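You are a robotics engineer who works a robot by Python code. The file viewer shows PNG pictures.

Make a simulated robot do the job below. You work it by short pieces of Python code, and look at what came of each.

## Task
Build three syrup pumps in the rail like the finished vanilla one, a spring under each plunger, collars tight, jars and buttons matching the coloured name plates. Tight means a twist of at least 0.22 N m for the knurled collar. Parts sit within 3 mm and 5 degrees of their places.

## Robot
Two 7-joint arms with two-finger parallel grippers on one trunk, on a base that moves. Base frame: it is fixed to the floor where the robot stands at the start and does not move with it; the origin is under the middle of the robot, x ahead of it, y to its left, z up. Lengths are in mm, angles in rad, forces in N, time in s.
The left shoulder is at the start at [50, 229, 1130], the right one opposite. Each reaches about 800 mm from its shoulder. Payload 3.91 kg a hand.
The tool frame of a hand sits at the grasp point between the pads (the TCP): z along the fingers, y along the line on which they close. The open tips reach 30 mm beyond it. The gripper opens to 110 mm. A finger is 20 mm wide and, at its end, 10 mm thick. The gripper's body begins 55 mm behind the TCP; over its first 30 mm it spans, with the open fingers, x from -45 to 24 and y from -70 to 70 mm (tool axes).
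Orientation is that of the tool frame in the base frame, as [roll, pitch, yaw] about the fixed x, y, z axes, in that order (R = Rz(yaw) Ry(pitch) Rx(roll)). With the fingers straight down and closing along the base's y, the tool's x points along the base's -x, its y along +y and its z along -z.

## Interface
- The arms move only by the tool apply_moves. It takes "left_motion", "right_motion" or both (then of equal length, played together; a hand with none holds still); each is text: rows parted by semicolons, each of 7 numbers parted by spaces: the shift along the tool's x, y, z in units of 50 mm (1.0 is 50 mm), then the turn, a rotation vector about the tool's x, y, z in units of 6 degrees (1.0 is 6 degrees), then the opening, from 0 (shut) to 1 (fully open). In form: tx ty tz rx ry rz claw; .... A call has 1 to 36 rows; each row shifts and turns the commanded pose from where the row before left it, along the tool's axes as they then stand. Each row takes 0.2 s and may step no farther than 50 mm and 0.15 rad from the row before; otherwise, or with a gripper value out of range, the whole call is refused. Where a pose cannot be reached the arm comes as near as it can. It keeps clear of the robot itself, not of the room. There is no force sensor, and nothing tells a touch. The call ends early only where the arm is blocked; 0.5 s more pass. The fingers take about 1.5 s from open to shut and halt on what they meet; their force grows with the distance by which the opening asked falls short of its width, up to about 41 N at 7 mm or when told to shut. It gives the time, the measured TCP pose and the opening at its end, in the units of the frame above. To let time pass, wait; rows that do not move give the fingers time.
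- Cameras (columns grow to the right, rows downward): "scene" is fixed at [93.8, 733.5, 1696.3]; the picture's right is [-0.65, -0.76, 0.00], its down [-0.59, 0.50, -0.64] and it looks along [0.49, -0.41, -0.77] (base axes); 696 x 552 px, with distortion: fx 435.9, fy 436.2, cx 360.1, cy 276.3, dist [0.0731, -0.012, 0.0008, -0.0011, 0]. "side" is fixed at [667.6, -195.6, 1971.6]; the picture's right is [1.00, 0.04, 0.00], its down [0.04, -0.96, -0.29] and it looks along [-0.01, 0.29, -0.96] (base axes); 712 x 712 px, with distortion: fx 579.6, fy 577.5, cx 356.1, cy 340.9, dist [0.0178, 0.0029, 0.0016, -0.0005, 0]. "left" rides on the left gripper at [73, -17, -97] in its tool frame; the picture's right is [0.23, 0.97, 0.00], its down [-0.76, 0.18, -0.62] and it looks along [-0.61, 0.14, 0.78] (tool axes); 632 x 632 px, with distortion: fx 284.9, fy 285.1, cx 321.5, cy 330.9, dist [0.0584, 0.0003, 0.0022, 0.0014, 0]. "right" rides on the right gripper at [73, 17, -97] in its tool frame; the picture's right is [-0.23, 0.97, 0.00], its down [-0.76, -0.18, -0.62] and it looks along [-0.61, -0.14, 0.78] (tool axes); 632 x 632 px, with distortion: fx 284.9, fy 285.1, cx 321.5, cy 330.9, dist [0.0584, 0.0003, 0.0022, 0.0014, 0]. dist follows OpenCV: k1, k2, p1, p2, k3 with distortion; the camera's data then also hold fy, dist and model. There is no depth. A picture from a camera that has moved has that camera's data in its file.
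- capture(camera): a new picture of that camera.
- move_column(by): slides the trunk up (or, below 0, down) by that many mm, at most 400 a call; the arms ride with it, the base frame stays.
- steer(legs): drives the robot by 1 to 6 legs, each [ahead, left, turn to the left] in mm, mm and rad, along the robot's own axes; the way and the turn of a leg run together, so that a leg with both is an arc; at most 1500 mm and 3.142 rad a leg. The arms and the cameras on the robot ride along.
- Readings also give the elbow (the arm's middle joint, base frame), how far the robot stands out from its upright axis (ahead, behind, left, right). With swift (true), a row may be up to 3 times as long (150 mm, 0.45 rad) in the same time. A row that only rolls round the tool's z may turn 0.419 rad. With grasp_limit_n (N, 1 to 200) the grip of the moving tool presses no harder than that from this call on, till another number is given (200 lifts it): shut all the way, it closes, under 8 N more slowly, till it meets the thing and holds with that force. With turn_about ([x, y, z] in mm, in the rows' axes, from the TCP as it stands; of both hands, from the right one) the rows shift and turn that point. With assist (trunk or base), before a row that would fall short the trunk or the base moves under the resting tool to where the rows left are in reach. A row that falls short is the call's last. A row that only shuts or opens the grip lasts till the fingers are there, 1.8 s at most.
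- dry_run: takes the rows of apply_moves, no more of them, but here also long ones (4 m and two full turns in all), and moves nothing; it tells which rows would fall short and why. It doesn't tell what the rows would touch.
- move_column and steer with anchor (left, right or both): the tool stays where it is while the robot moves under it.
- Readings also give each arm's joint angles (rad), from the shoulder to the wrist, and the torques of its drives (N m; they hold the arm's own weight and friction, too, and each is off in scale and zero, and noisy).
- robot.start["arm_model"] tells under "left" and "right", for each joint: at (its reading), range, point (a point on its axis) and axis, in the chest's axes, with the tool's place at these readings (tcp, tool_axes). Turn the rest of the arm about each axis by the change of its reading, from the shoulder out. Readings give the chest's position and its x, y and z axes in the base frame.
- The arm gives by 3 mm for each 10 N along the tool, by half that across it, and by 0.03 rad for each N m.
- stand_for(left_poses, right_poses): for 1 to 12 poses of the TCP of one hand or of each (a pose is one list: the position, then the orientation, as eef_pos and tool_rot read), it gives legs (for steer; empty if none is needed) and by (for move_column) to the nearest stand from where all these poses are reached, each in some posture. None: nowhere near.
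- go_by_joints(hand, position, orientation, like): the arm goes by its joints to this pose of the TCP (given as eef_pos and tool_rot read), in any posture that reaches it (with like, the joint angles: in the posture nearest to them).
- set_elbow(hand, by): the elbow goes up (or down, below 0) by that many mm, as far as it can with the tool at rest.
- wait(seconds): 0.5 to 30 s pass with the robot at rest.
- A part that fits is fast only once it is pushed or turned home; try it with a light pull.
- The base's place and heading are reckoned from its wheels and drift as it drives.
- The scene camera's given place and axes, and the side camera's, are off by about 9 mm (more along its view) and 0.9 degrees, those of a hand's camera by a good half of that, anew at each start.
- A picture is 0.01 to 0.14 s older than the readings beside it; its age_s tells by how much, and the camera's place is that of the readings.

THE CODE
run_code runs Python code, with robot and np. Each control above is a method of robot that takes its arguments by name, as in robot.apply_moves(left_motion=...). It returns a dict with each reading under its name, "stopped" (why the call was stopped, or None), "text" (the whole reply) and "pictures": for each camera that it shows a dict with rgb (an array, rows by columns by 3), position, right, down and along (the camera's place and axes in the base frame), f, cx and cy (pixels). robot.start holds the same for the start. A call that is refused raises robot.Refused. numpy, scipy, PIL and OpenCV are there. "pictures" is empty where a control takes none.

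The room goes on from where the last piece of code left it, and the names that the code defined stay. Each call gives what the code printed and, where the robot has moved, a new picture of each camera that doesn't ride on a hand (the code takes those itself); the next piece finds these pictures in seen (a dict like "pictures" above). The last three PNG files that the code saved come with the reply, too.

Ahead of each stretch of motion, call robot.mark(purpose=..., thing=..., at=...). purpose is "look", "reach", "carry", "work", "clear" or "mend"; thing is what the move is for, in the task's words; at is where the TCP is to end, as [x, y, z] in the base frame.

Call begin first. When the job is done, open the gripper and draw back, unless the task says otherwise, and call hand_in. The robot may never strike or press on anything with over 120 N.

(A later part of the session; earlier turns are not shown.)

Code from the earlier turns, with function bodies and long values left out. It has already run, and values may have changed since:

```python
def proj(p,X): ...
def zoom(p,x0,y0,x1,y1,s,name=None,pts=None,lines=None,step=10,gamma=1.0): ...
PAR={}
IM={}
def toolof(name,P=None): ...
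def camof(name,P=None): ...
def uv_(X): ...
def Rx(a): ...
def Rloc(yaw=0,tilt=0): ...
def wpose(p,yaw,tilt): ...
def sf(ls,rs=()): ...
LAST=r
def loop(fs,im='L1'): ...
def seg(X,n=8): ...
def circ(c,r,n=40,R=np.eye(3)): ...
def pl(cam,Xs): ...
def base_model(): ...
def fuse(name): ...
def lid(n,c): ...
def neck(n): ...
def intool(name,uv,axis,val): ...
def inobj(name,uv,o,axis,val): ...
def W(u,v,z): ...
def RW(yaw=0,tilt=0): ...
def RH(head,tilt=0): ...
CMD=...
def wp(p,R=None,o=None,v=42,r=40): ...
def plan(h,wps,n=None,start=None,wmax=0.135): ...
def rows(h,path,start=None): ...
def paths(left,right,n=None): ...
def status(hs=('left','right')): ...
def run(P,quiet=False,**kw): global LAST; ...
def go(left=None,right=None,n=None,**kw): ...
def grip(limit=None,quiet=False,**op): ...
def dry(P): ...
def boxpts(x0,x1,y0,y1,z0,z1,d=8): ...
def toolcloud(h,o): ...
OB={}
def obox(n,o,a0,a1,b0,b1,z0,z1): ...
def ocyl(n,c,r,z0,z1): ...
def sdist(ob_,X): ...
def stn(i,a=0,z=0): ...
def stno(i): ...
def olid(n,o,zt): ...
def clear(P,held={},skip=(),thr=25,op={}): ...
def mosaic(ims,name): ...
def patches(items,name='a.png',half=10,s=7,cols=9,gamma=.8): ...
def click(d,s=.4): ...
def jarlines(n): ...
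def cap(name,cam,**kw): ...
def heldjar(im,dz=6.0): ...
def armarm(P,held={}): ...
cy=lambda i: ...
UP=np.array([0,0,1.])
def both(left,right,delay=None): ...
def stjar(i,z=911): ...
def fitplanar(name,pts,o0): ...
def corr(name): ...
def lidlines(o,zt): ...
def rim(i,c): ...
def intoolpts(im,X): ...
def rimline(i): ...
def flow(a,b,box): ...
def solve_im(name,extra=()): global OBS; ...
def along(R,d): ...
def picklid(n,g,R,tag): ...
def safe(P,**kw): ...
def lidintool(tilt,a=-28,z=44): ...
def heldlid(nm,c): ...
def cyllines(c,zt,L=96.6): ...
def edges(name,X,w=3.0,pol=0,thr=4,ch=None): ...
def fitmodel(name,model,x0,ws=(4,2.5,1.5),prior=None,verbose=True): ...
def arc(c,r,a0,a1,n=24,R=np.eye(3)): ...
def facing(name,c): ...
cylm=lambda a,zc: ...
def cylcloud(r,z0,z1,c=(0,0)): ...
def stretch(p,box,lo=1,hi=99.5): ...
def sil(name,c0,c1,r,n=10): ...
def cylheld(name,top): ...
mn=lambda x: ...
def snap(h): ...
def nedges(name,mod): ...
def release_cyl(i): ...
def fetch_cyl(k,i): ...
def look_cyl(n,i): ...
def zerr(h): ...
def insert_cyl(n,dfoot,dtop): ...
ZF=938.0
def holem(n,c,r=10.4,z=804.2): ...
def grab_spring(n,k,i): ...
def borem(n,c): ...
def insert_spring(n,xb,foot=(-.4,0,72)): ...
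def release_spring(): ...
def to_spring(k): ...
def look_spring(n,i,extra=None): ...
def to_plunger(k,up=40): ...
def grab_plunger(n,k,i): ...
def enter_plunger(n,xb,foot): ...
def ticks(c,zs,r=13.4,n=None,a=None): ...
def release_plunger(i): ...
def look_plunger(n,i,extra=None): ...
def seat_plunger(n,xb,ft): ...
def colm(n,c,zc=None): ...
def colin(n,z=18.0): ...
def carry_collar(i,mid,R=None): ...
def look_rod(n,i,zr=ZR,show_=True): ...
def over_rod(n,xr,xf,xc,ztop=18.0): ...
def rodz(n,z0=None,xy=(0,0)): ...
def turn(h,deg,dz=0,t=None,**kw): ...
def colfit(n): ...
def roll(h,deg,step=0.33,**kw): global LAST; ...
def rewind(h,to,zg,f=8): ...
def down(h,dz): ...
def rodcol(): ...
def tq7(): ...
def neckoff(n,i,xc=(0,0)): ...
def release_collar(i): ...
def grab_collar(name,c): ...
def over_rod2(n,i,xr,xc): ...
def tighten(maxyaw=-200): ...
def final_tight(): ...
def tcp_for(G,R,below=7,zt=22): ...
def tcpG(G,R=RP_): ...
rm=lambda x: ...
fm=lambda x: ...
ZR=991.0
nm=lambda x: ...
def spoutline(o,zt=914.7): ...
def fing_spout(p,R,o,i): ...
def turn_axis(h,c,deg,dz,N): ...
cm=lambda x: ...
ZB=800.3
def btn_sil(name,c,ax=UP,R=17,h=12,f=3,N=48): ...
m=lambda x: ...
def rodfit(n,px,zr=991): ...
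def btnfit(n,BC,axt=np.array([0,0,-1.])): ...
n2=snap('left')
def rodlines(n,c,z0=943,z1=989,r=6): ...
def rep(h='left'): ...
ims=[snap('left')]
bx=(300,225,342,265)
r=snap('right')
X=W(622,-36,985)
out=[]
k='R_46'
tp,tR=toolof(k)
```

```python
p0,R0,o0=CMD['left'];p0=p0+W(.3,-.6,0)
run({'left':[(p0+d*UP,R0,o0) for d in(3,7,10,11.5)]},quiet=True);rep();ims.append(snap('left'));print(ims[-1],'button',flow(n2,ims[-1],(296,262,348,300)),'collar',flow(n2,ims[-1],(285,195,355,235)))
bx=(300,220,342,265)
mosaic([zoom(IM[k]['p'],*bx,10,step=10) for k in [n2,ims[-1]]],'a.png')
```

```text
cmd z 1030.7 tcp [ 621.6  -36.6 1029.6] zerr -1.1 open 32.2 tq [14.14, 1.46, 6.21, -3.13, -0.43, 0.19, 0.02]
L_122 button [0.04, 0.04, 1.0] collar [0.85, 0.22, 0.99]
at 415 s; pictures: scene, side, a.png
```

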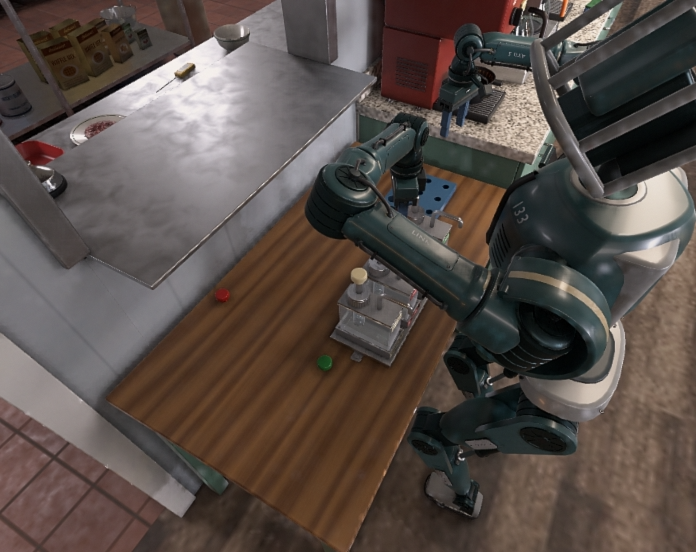

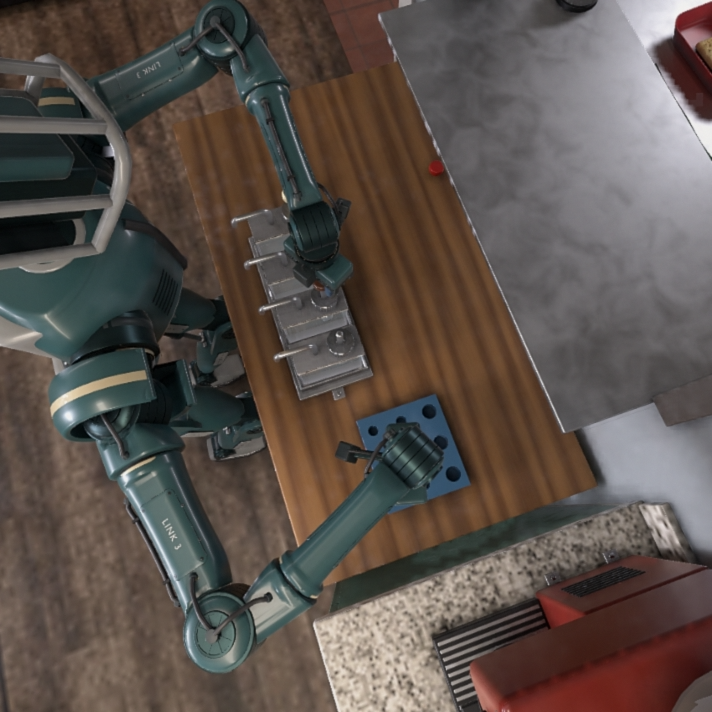

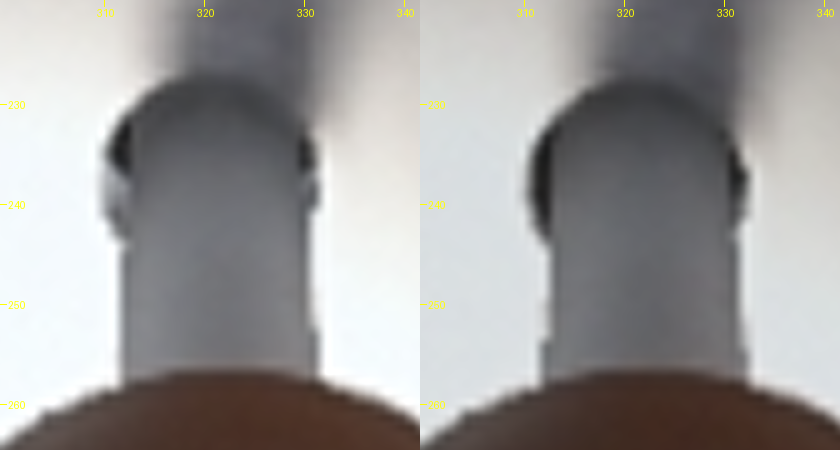

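```python
p0,R0,o0=CMD['left']
run({'left':[(p0+d*UP,R0,o0) for d in(2.5,4.5)]},quiet=True);rep();ims.append(snap('left'))
for k in ims[-2:]: print(k,'button',flow(n2,k,(296,262,348,300)),'collar',flow(n2,k,(285,195,355,235)),'table',flow(n2,k,(200,60,440,120)))
mosaic([zoom(IM[k]['p'],*bx,10,step=10) for k in ims[-2:]],'a.png')
```

```text
cmd z 1035.2 tcp [ 621.4  -36.8 1032.4] zerr -2.8 open 32.2 tq [14.43, 2.63, 6.98, -3.56, -0.23, 0.06, -0.03]
L_122 button [0.04, 0.04, 1.0] collar [0.85, 0.22, 0.99] table [0.4, -0.37, 0.98]
L_123 button [0.04, 0.02, 1.0] collar [0.75, -1.26, 0.99] table [0.66, 0.05, 0.98]
at 416 s; pictures: scene, side, a.png
```

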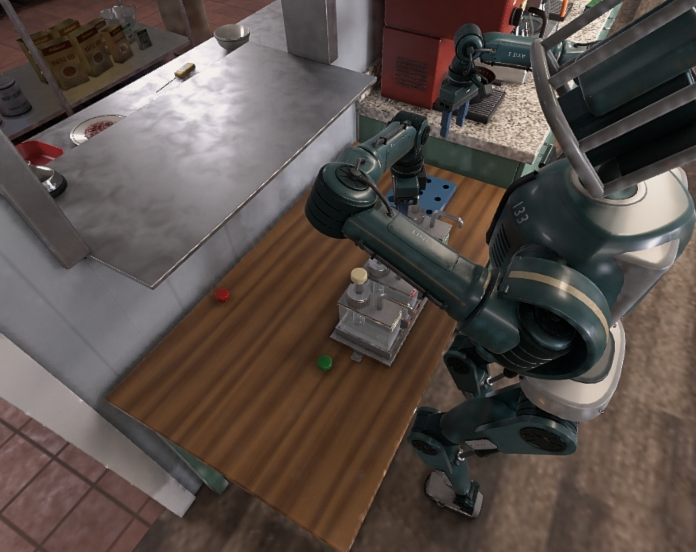

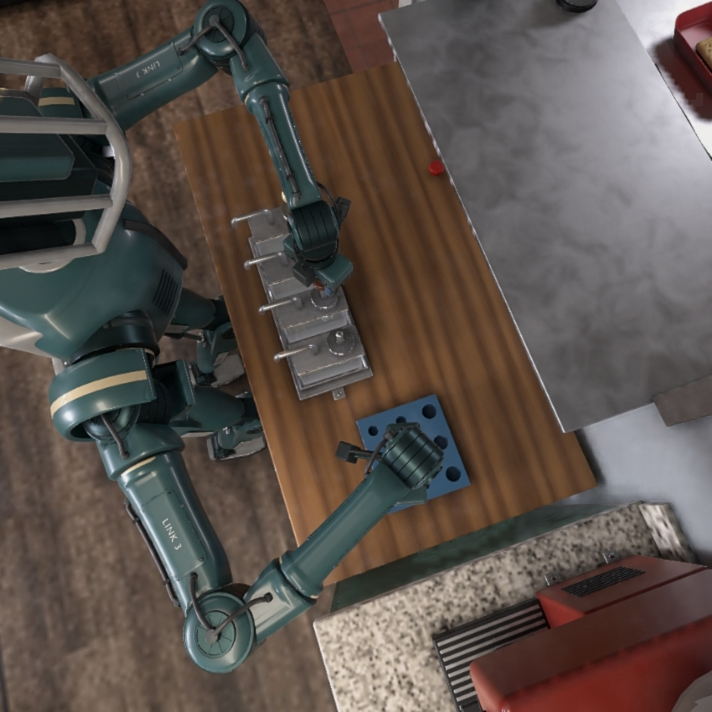

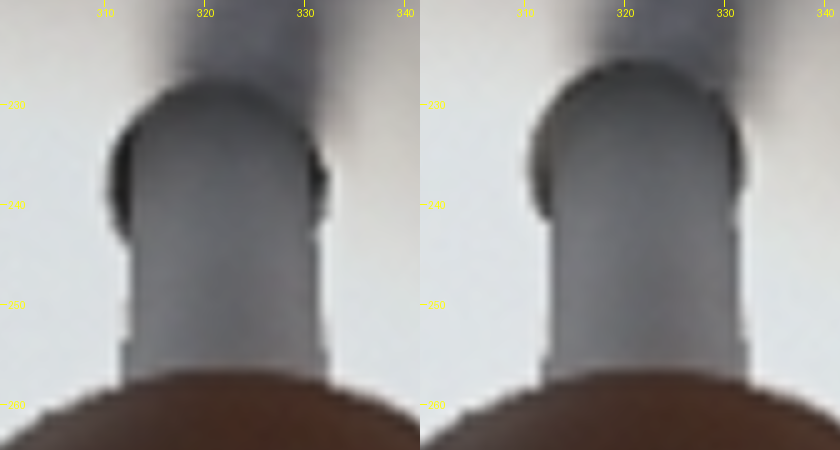

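```python
p0,R0,o0=CMD['left']
run({'left':[(p0-d*UP,R0,o0) for d in(5,12,18,21,22.5)]},quiet=True);rep();ims.append(snap('left'))
k=ims[-1];print(k,'button',flow(n2,k,(296,262,348,300)),'collar',flow(n2,k,(285,195,355,235)))
```

```text
cmd z 1012.7 tcp [ 622.1  -37.3 1014.3] zerr 1.6 open 32.2 tq [11.13, 0.83, 3.99, -3.08, -0.29, 0.27, 0.01]
L_124 button [0.01, 0.12, 0.99] collar [0.12, 7.3, 0.94]
at 417 s; pictures: scene, side
```

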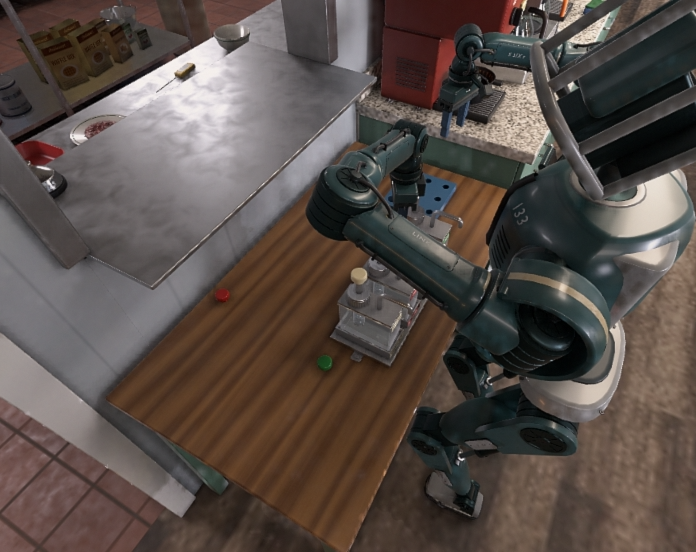

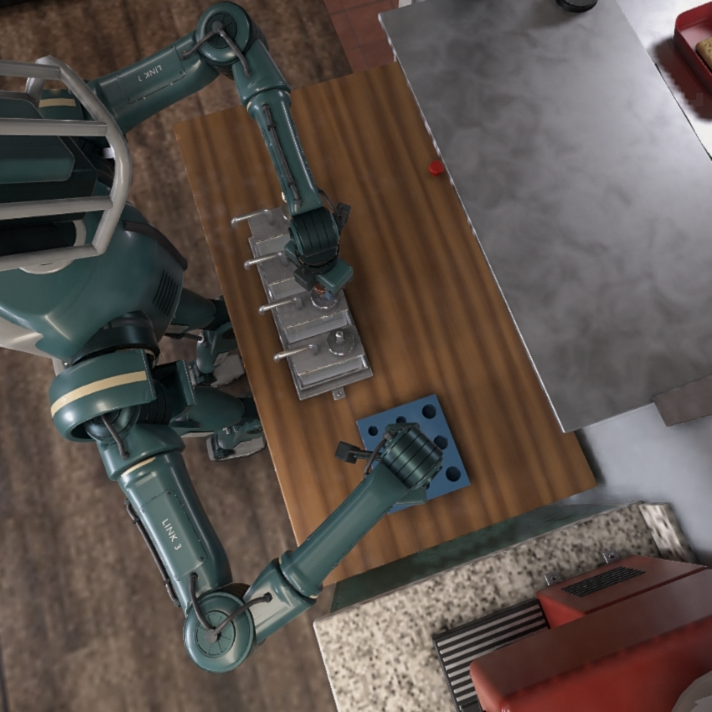

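```python
ocyl('btn2',W(622,-36.3,0),17,982,1003)
p0,R0,o0=CMD['left'];G=W(647.8,274.8,0)
st=(p0+2*UP,R0,52)
P={'left':plan('left',[wp(p0+52*UP,None,52,r=22),wp(W(645,150,1068),RW(-118),r=40),wp(W(650,285,1050),RW(-95),r=55),wp(G+W(0,3,865),RW(-90),52,v=36)],start=st)}
for p,R,o in P['left']: print(uv_(p),round(o,1))
clear(P,thr=30);dry(P)
P2={'left':plan('left',[wp(G+814*UP)],start=P['left'][-1])};clear({'left':P['left'][-2:]+P2['left']},skip=('green',),thr=30)
```

```text
[ 621.7  -36.6 1030.7] 52.0
[ 622.3  -31.8 1058.6] 52.0
[ 626.7    3.3 1065.4] 52.0
[ 631.7   43.4 1066.1] 52.0
[ 636.7   83.6 1066.8] 52.0
[ 641.6  123.9 1067.4] 52.0
[ 645.2  164.2 1065.5] 52.0
[ 647.   204.3 1060.8] 52.0
[ 648.5  244.2 1054.4] 52.0
[ 649.4  272.2 1036.4] 52.0
[ 649.4  282.8 1003.9] 52.0
[649.  281.9 969.2] 52.0
[648.6 280.5 934.5] 52.0
[648.2 279.2 900.4] 52.0
[647.9 278.2 876.2] 52.0
[647.8 277.8 865. ] 52.0
left 16 rows; ik err 0.0 joint margin 0.32 q end [1.77, 0.91, -2.25, 1.99, 1.47, -1.05, -0.5] [(8.9, 'btn2', 'finger', 0), (18.3, 'rod2', 'finger', 0)]
{'left': 16} every row is in reach
left 5 rows; ik err 0.0 joint margin 0.22 q end [1.7, 0.81, -2.35, 1.9, 1.42, -0.9, -0.45] [(-3.5, 'btn0', 'body', 0), (1.0, 'vlid', 'finger', 0), (4.3, 'col0', 'finger', 0), (4.5, 'jar0', 'finger', 0), (5.0, 'table', 'finger', 4), (10.9, 'vlid_neck', 'finger', 0), (11.6, 'rod1', 'body', 0), (12.1, 'btn0', 'finger', 0), (20.7, 'lidS1', 'finger', 0), (20.9, 'jar1', 'finger', 0), (23.2, 'vlid_spout', 'finger', 0), (24.0, 'btn0', 'cam', 0), (27.1, 'colS1', 'finger', 0), (28.3, 'lidS1_spout', 'body', 0), (28.5, 'vlid_spout', 'body', 0)]
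at 417 s; pictures: scene, side
```

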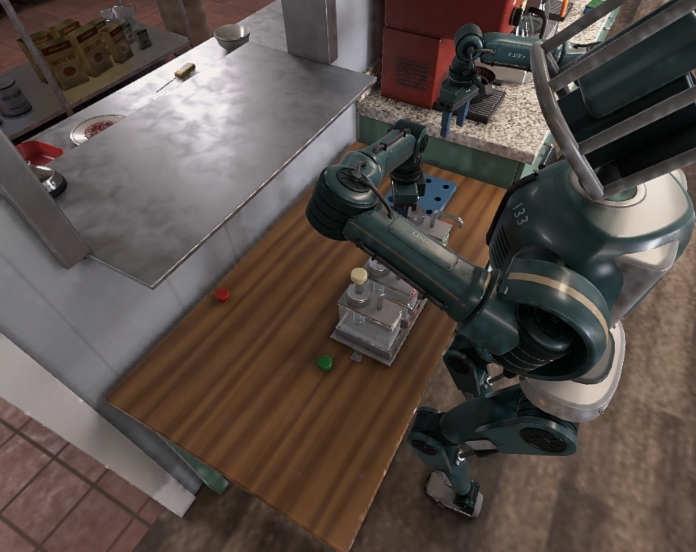

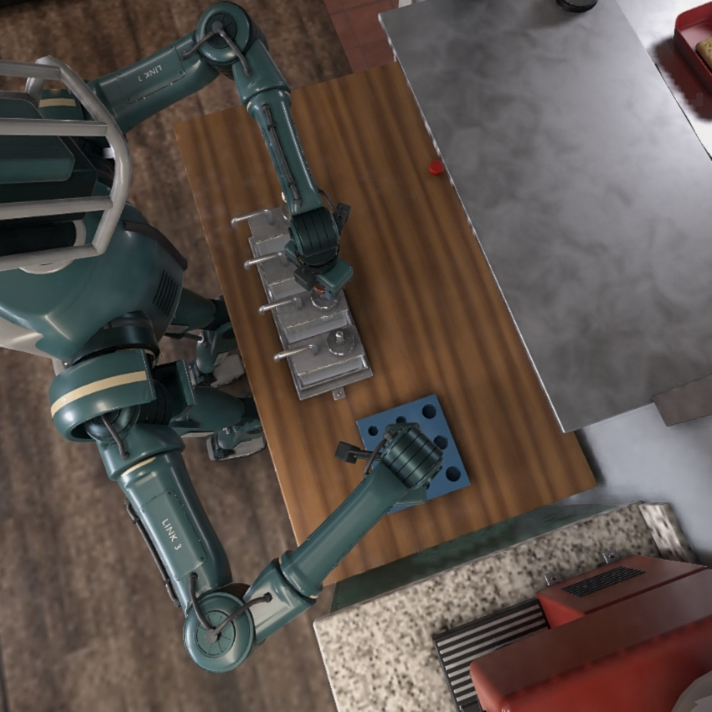

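```python
robot.mark(purpose="clear",thing="brown button",at=(p0+50*UP).tolist())
run({'left':[st]},quiet=True);rep()
robot.mark(purpose="reach",thing="green button",at=(G+814*UP).tolist())
run(P)
n=snap('left');print(n,corr(n))
c=G+ZB*UP;S=btn_sil(n,c);xg=fitmodel(n,lambda x:[(S+[x[0],x[1],ZB],0)],c[:2],ws=(4,2.5,1.5));print(uv_([*xg,0]))
u,v=proj(camof(n),c)[0];box=(u-60,v-60,u+60,v+60)
mosaic([zoom(IM[n]['p'],0,0,632,632,1,step=0),zoom(IM[n]['p'],*box,5.26,step=20,gamma=.7,lines=pl(camof(n),[S+[*xg,ZB]]))],'a.png')
```

```text
cmd z 1014.7 tcp [ 621.6  -38.2 1013.6] zerr -1.1 open 51.9 tq [13.58, 2.23, 6.13, -2.87, -0.28, 0.18, -0.01]
t 421.7 rows 16 chest [ 252.    33.7 1178.8]
left uvz [645.6 277.1 864.5] err [-2.2 -0.7 -0.5] mrad [-1.   1.6  3.7] open 51.9 q [1.71, 0.94, -2.18, 1.99, 1.44, -1.09, -0.5] tq [11.9, -0.19, 5.35, -0.33, -0.26, 0.1, -0.03]
L_125 [1.7 1.  0.6]
L_125 edges [52] med res 0.33
[649.2 272.6   0. ]
at 422 s; pictures: scene, side, a.png
```

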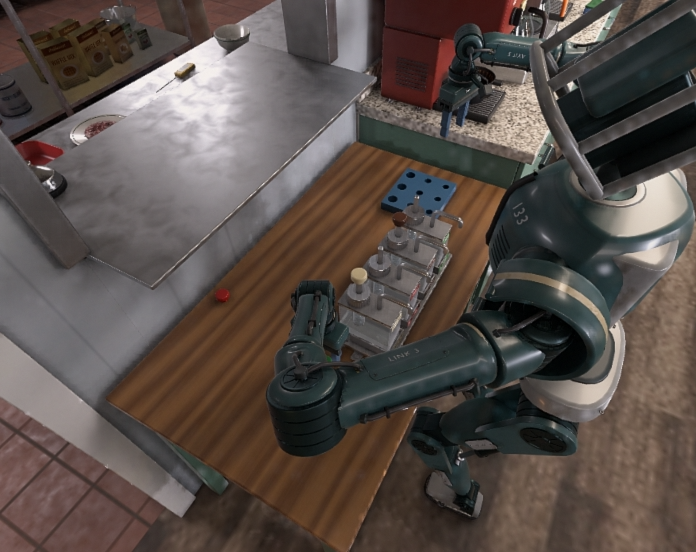

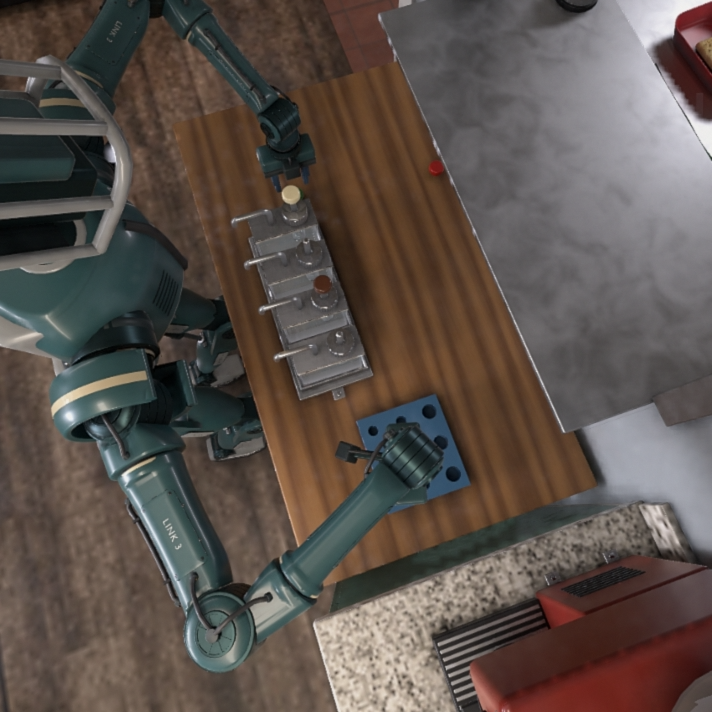

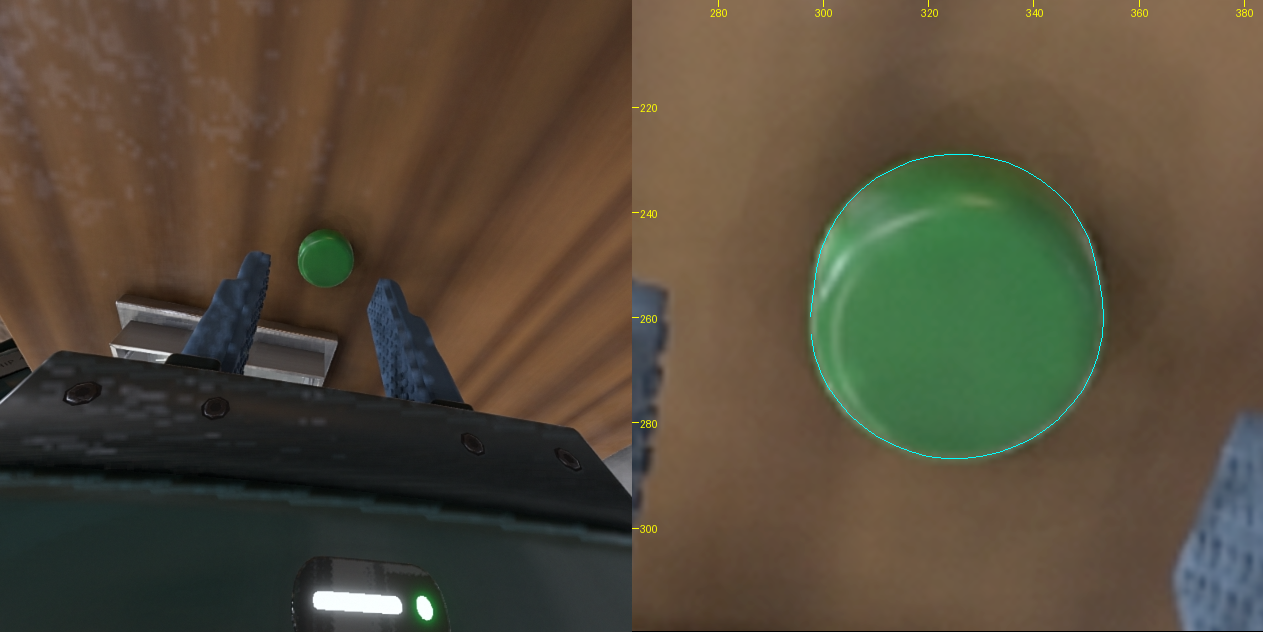

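```python
cr=corr(n);cr[2]=0
t=np.r_[xg,814.3]+cr
P=paths([wp(t+14*UP,None,50,v=30,r=10),wp(t,None,48,v=14)],None)
clear(P,skip=('green',),thr=25)
run(P)
grip(40,left=0)
nb=snap('left');OB.pop('green',None)
tp,tR=toolof(nb);BC=tR.T@(np.r_[xg,ZB]-tp);BC[1]=0.1
cb,ax,S=btnfit(nb,BC);BC=tR.T@(cb-tp);print('button top in tool',BC)
zoom(IM[nb]['p'],245,220,405,380,4,'a.png',step=20,gamma=.7,lines=pl(camof(nb),[S+cb]))
HB=cylcloud(17,BC[2],BC[2]+21)
p0=CMD['left'][0];hov=W(623.5,-131.3,1070)
P=paths([wp(p0+W(0,3,90),r=30),wp(W(652,272,1068),RW(-85),r=60),wp(W(640,100,1082),RW(-72),r=40),wp(W(627,-90,1080),RW(-62),r=40),wp(hov,RW(-60),v=30)],None)
for p,R,o in P['left']: print(uv_(p),round(o,1))
clear(P,held={'left':HB},op={'left':34},thr=35);dry(P);armarm(P)
```

```text
left 4 rows; ik err 0.0 joint margin 0.36 q end [1.6, 0.86, -2.2, 1.89, 1.37, -0.99, -0.47] [(5.3, 'table', 'finger', 3)]
t 422.8 rows 4 chest [ 251.5   34.3 1180.2]
left uvz [650.1 274.4 812.9] err [-1.   1.5 -1.4] mrad [-1.   3.6  3.7] open 47.7 q [1.55, 0.88, -2.15, 1.89, 1.35, -1.02, -0.48] tq [11.53, 0.09, 5.21, 0.01, -0.34, 0.24, 0.0]
t 423.6 rows 1 chest [ 251.3   34.2 1180.2]
left uvz [650.  274.4 812.9] err [-1.1  1.4 -1.4] mrad [-1.   3.6  3.7] open 32.2 q [1.55, 0.88, -2.15, 1.89, 1.35, -1.02, -0.48] tq [11.81, 0.05, 5.38, -0.34, -0.27, 0.16, -0.01]
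L_126 edges [39] med res 0.39
button shift [-0.2  1.6  0. ]
button top in tool [-0.2 -0.1 12.7]
[651.2 273.5 830.1] 0.0
[651.2 274.4 858.9] 0.0
[651.2 275.5 898.4] 0.0
[651.3 275.1 938.8] 0.0
[651.5 274.1 979.3] 0.0
[ 651.7  272.5 1019.7] 0.0
[ 650.8  255.9 1055.7] 0.0
[ 648.3  219.7 1072. ] 0.0
[ 645.5  179.5 1075.5] 0.0
[ 642.7  139.3 1078.8] 0.0
[ 639.9   99.  1081.1] 0.0
[ 637.2   58.6 1081.6] 0.0
[ 634.4   18.2 1081.1] 0.0
[ 631.6  -22.1 1080.7] 0.0
[ 628.9  -62.5 1080.3] 0.0
[ 626.5  -95.5 1078. ] 0.0
[ 624.5 -119.6 1072.8] 0.0
[ 623.5 -131.3 1070. ] 0.0
left 18 rows; ik err 0.0 joint margin 0.14 q end [1.99, -0.26, -1.77, 1.27, 2.05, -1.42, 0.41] [(9.5, 'table', 'held', 0), (13.2, 'table', 'finger', 0)]
{'left': 18} every row is in reach
arm-arm (111, 17)
at 424 s; pictures: scene, side, a.png
```

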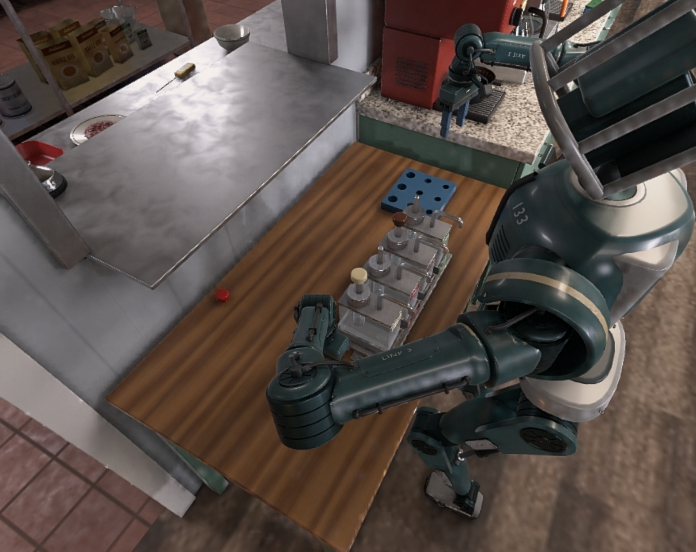

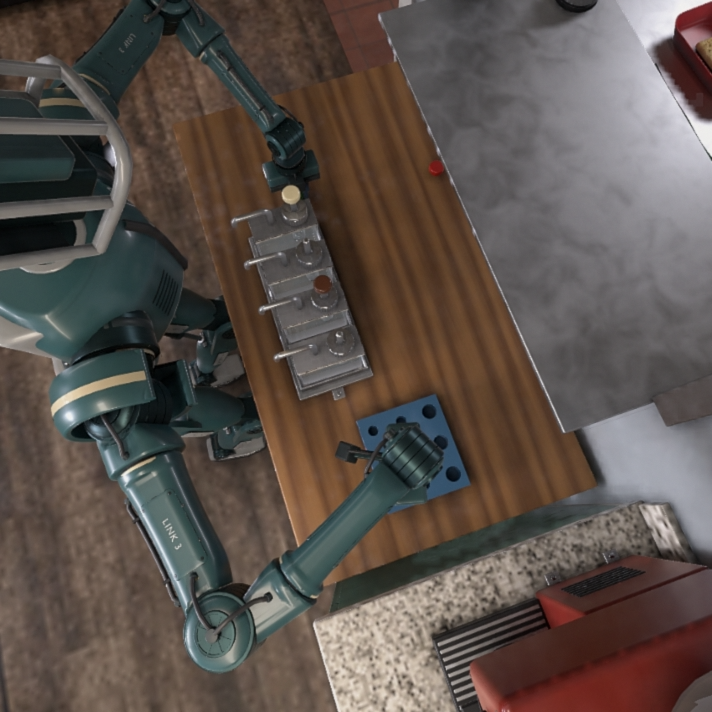

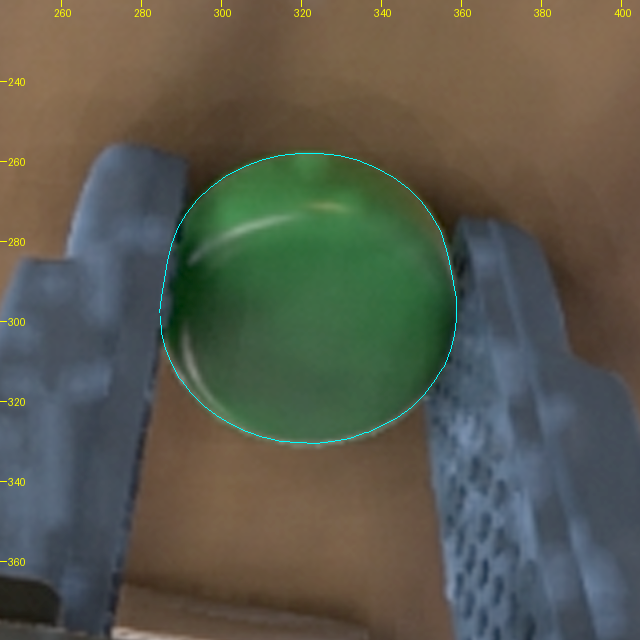

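```python
robot.mark(purpose="carry",thing="green button",at=W(623.5,-131.3,1015).tolist())
run(P)
n=snap('left');print(n,corr(n))
cb,ax,S=btnfit(n,BC)
X=W(623.5,-131.3,991);u,v=proj(camof(n),X)[0];box=(round(u)-45,round(v)-50,round(u)+45,round(v)+90);print(u,v)
a=facing(n,X)
L=[circ(X,4.3,24),arc(X-1.7*UP,6,a-90,a+90,12),S+cb,circ([*X[:2],942],25,48)]
mosaic([zoom(IM[n]['p'],*box,6,step=10),zoom(IM[n]['p'],*box,6,step=10,lines=pl(camof(n),L))],'a.png')
```

```text
t 427.6 rows 18 chest [ 251.4   34.1 1180.7]
left uvz [ 623.8 -132.8 1069.6] err [ 0.3 -1.5 -0.4] mrad [ 5.3  4.9 -0.9] open 32.2 q [1.98, -0.26, -1.76, 1.27, 2.05, -1.43, 0.41] tq [12.42, 4.19, 5.43, -3.64, -0.34, 0.25, -0.02]
L_127 [-0.7  1.2  0.4]
L_127 edges [49] med res 0.29
button shift [-0.   0.1  0. ]
322.99297465280785 244.40486677466015
at 428 s; pictures: scene, side, a.png
```

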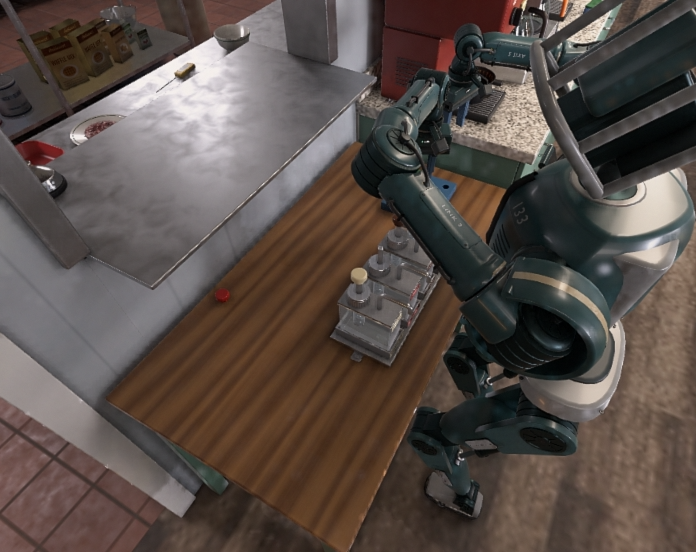

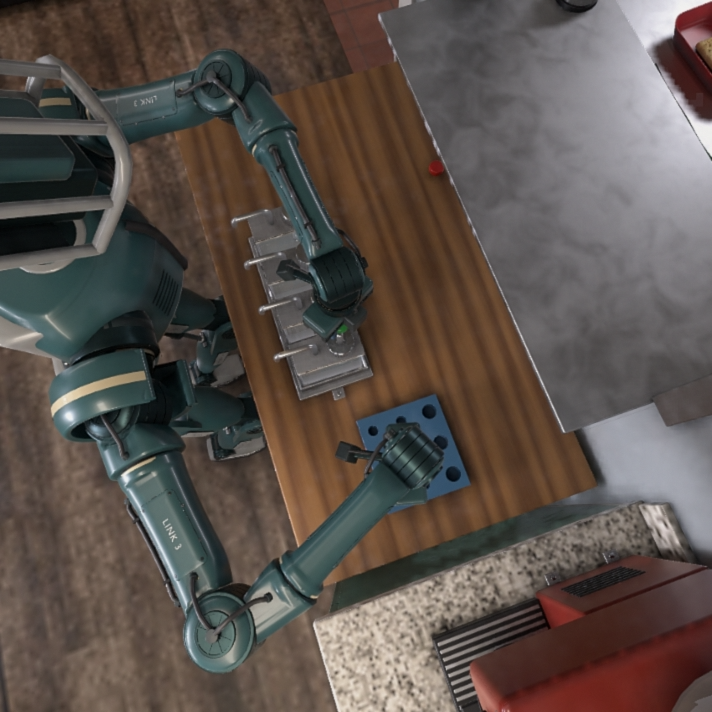

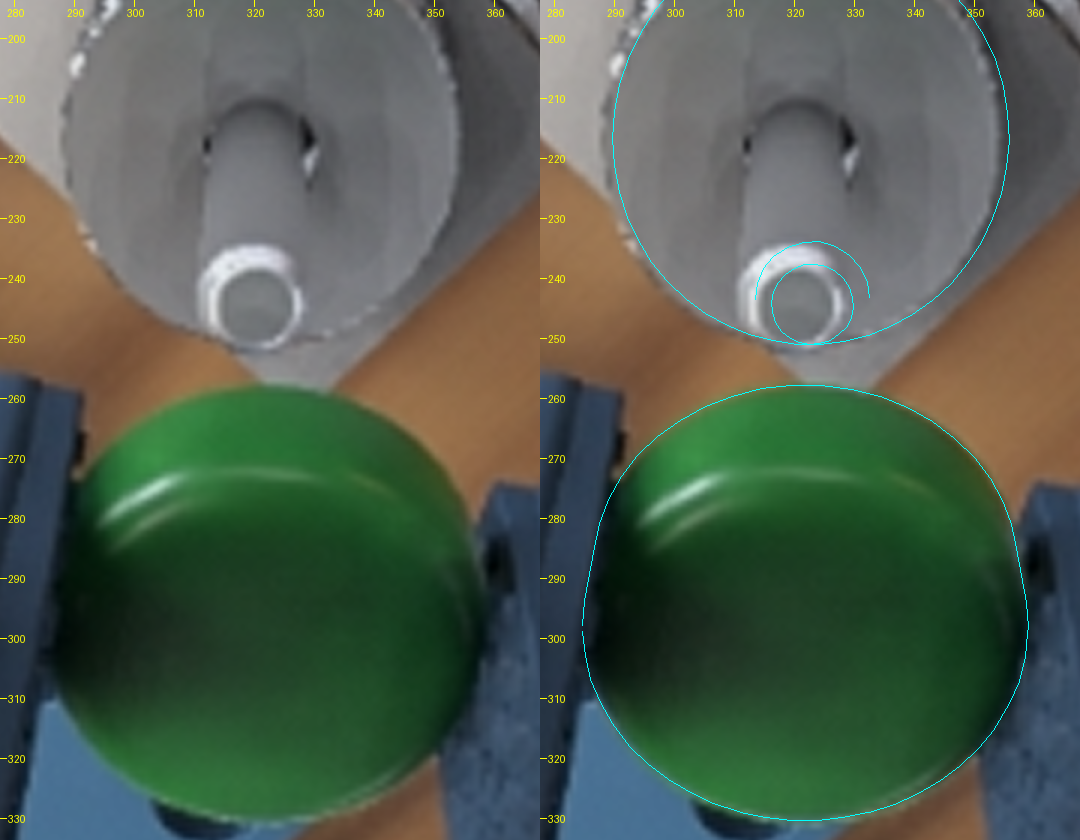

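```python
s,xr=rodfit(n,(320.4,244.6))
tp,tR=toolof(n);BC=tR.T@(cb-tp);ROD3=(s+xr)/2
off=ROD3-(cb-21*ax);print('offset',uv_(off));dz=off[2];off[2]=0
assert np.linalg.norm(off)<4
p0=CMD['left'][0];t=p0+off+(dz+5)*UP
go(left=[wp(t+15*UP,v=25,r=8),wp(t,v=12)])
n2=snap('left');cb2=intoolpts(n2,BC);ax2=-toolof(n2)[1][:,2];print('bottom',uv_(cb2-21*ax2),'rod',uv_(ROD3))
a=facing(n2,ROD3)
L=rodlines(n2,ROD3)+[btn_sil(n2,cb2,ax2)+cb2,circ([*ROD3[:2],942],25,48),arc([*ROD3[:2],942],7,a-90,a+90,12)]
u,v=proj(camof(n2),np.r_[ROD3[:2],960])[0];box=(u-55,v-60,u+55,v+95)
mosaic([zoom(IM[n2]['p'],*box,5.5,step=20),zoom(IM[n2]['p'],*box,5.5,step=20,lines=pl(camof(n2),L))],'a.png')
```

```text
L_127 edges [16] med res 0.33
seed [ 622.4 -132.5  991. ] fit [ 622.5 -133.1  991. ]
offset [ -1.1  -0.1 -44.9]
t 428.7 rows 3 chest [ 253.3   33.4 1180.4]
left uvz [ 622.5 -131.6 1029.3] err [ 0.1 -0.2 -0.8] mrad [ 3.4  6.1 -1.9] open 32.2 q [1.93, -0.27, -1.83, 1.3, 2.01, -1.35, 0.43] tq [12.47, 3.2, 5.36, -3.54, -0.24, 0.17, 0.04]
bottom [ 622.4 -131.6  995.6] rod [ 622.5 -132.8  991. ]
at 429 s; pictures: scene, side, a.png
```

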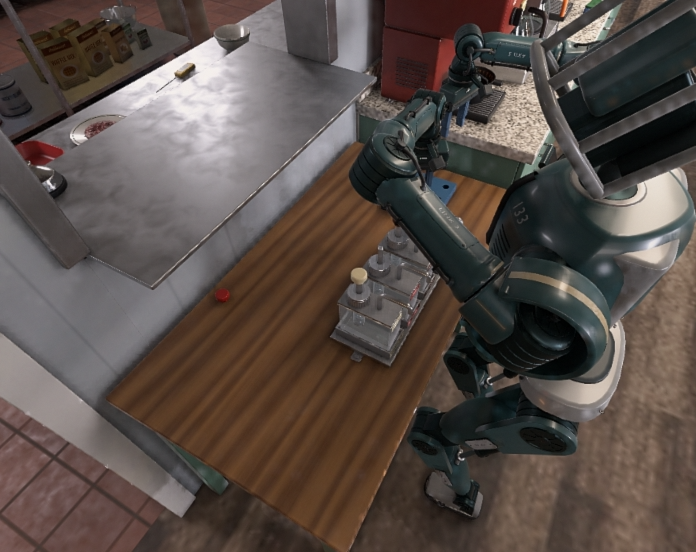

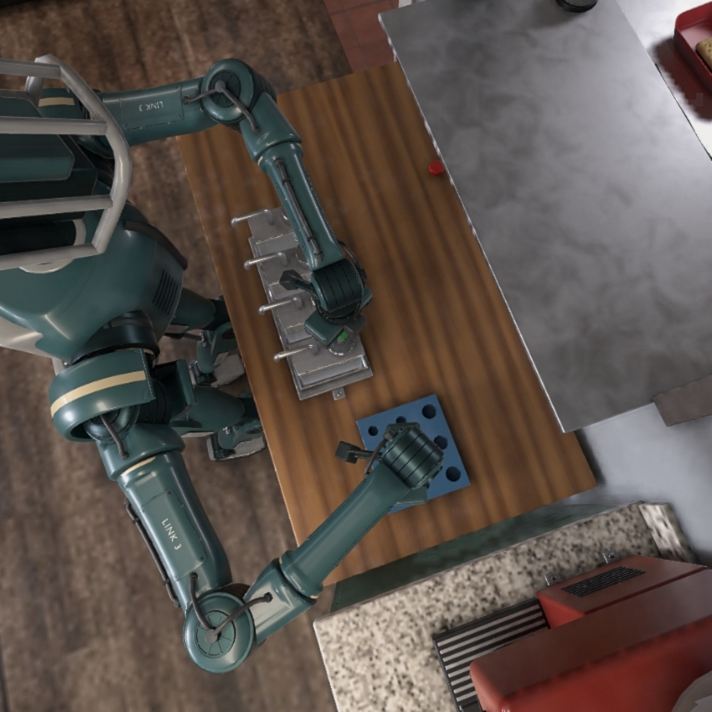

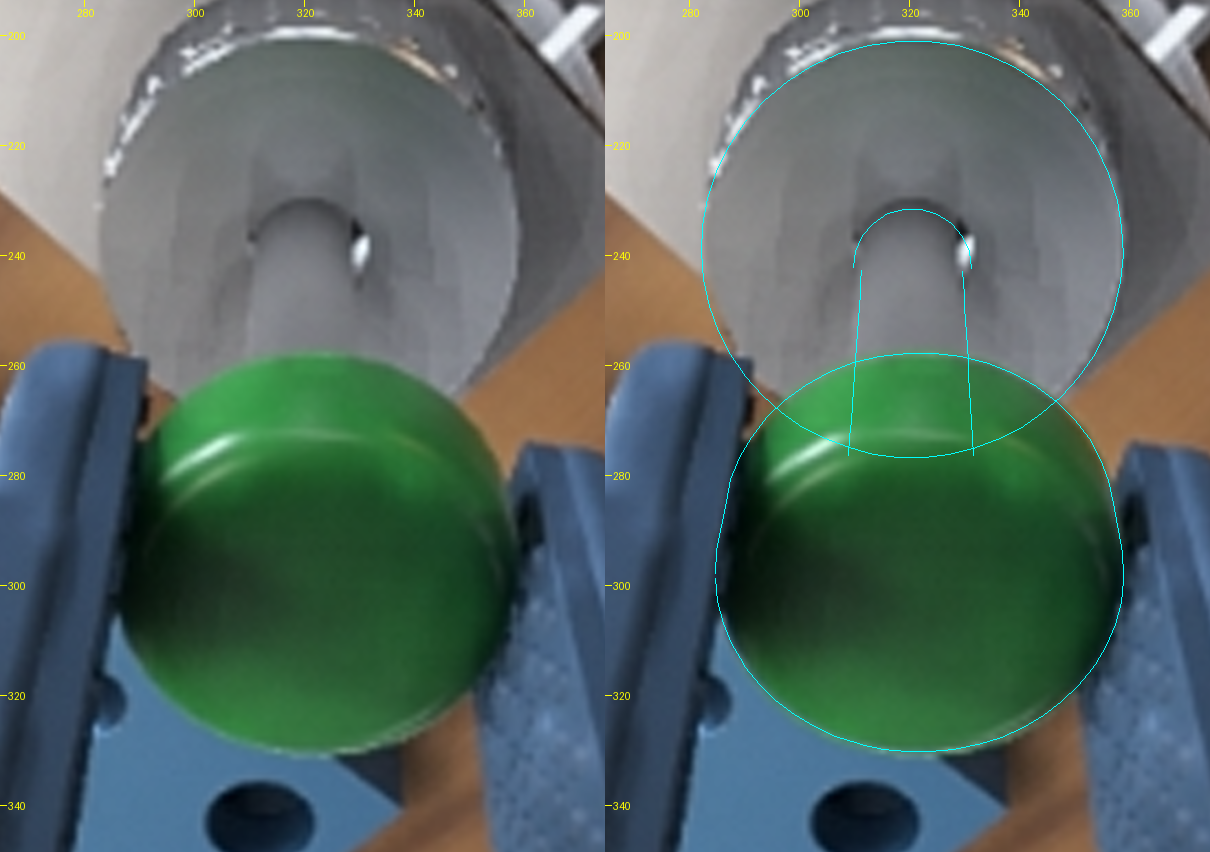

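```python
robot.mark(purpose="work",thing="green button",at=W(622.5,-132.5,1014).tolist())
p0,R0,o0=CMD['left']
run({'left':[(p0+W(0,-.8,0)-d*UP,R0,o0) for d in(3,6,9,11)]},quiet=True);rep()
ims=[snap('left')]
if zerr('left')<1:
    p0=CMD['left'][0];run({'left':[(p0-d*UP,R0,o0) for d in(3,5.5)]},quiet=True);rep();ims.append(snap('left'))
    if LAST['left_eef_pos'][2]<1017.5:
        p0=CMD['left'][0];run({'left':[(p0-d*UP,R0,o0) for d in(3,6,6)]},quiet=True);rep();ims.append(snap('left'))
for k in ims: print(k,'button',flow(n2,k,(296,262,348,300)),'collar',flow(n2,k,(285,195,355,235)))
mosaic([zoom(IM[k]['p'],*box,3.5,step=20) for k in [ims[0],ims[-1]]],'a.png')
```

```text
cmd z 1019.1 tcp [ 622.6 -131.8 1019.3] zerr 0.2 open 32.2 tq [12.99, 2.76, 5.29, -3.39, -0.27, 0.2, 0.0]
cmd z 1013.6 tcp [ 622.8 -134.2 1015.5] zerr 1.9 open 32.2 tq [10.54, 1.94, 3.82, -3.4, -0.39, 0.15, -0.03]
cmd z 1007.6 tcp [ 622.9 -132.1 1014.9] zerr 7.3 open 32.2 tq [7.49, 1.25, 0.87, -1.49, -0.38, 0.29, 0.02]
L_129 button [0.08, -0.0, 0.99] collar [0.77, 4.1, 0.82]
L_130 button [0.12, 0.02, 0.99] collar [0.29, 6.05, 0.75]
L_131 button [0.14, 0.03, 0.99] collar [1.06, 5.91, 0.73]
at 432 s; pictures: scene, side, a.png
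```

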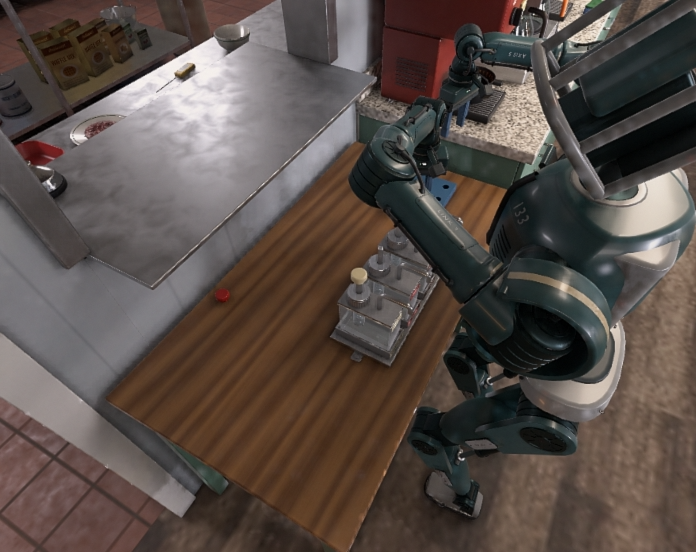

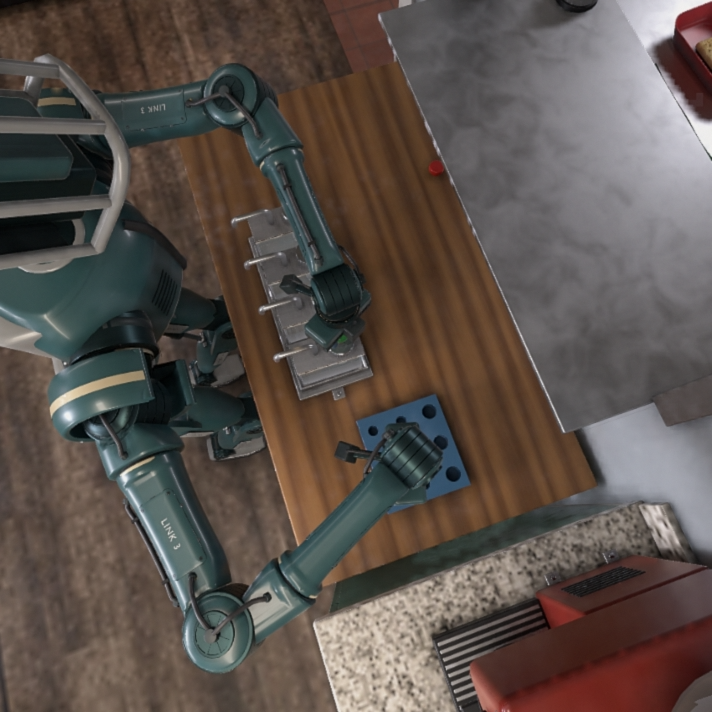

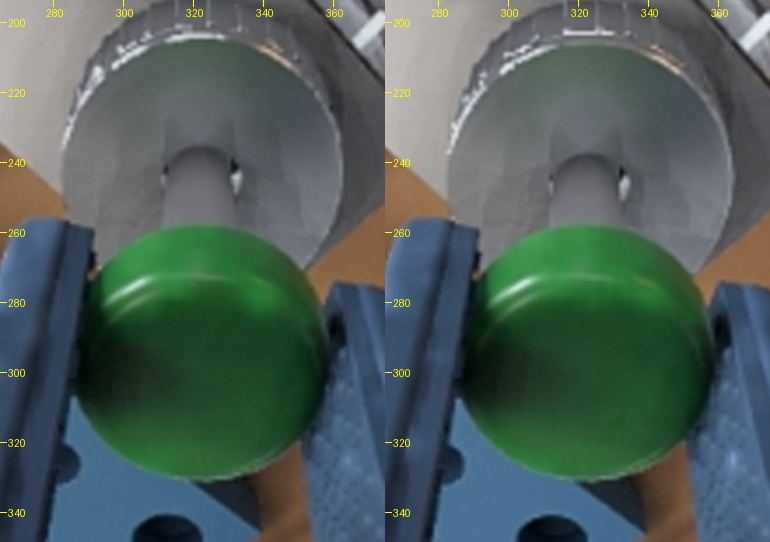

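```python
p0,R0,o0=CMD['left']
run({'left':[(np.r_[p0[:2],z],R0,o0) for z in(1013,1021,1028,1032.5,1035)]},quiet=True);rep();ims.append(snap('left'))
k=ims[-1];print(k,'button',flow(n2,k,(296,262,348,300)),'collar',flow(n2,k,(285,195,355,235)))
mosaic([zoom(IM[k]['p'],*bx,10,step=10) for k in [n2,ims[-1]]],'a.png')
```

```text
cmd z 1035.0 tcp [ 622.9 -133.5 1032.6] zerr -2.4 open 32.2 tq [14.02, 3.83, 6.37, -4.61, -0.24, 0.11, -0.05]
L_132 button [0.12, 0.02, 0.99] collar [2.88, -2.17, 0.92]
at 433 s; pictures: scene, side, a.png
```

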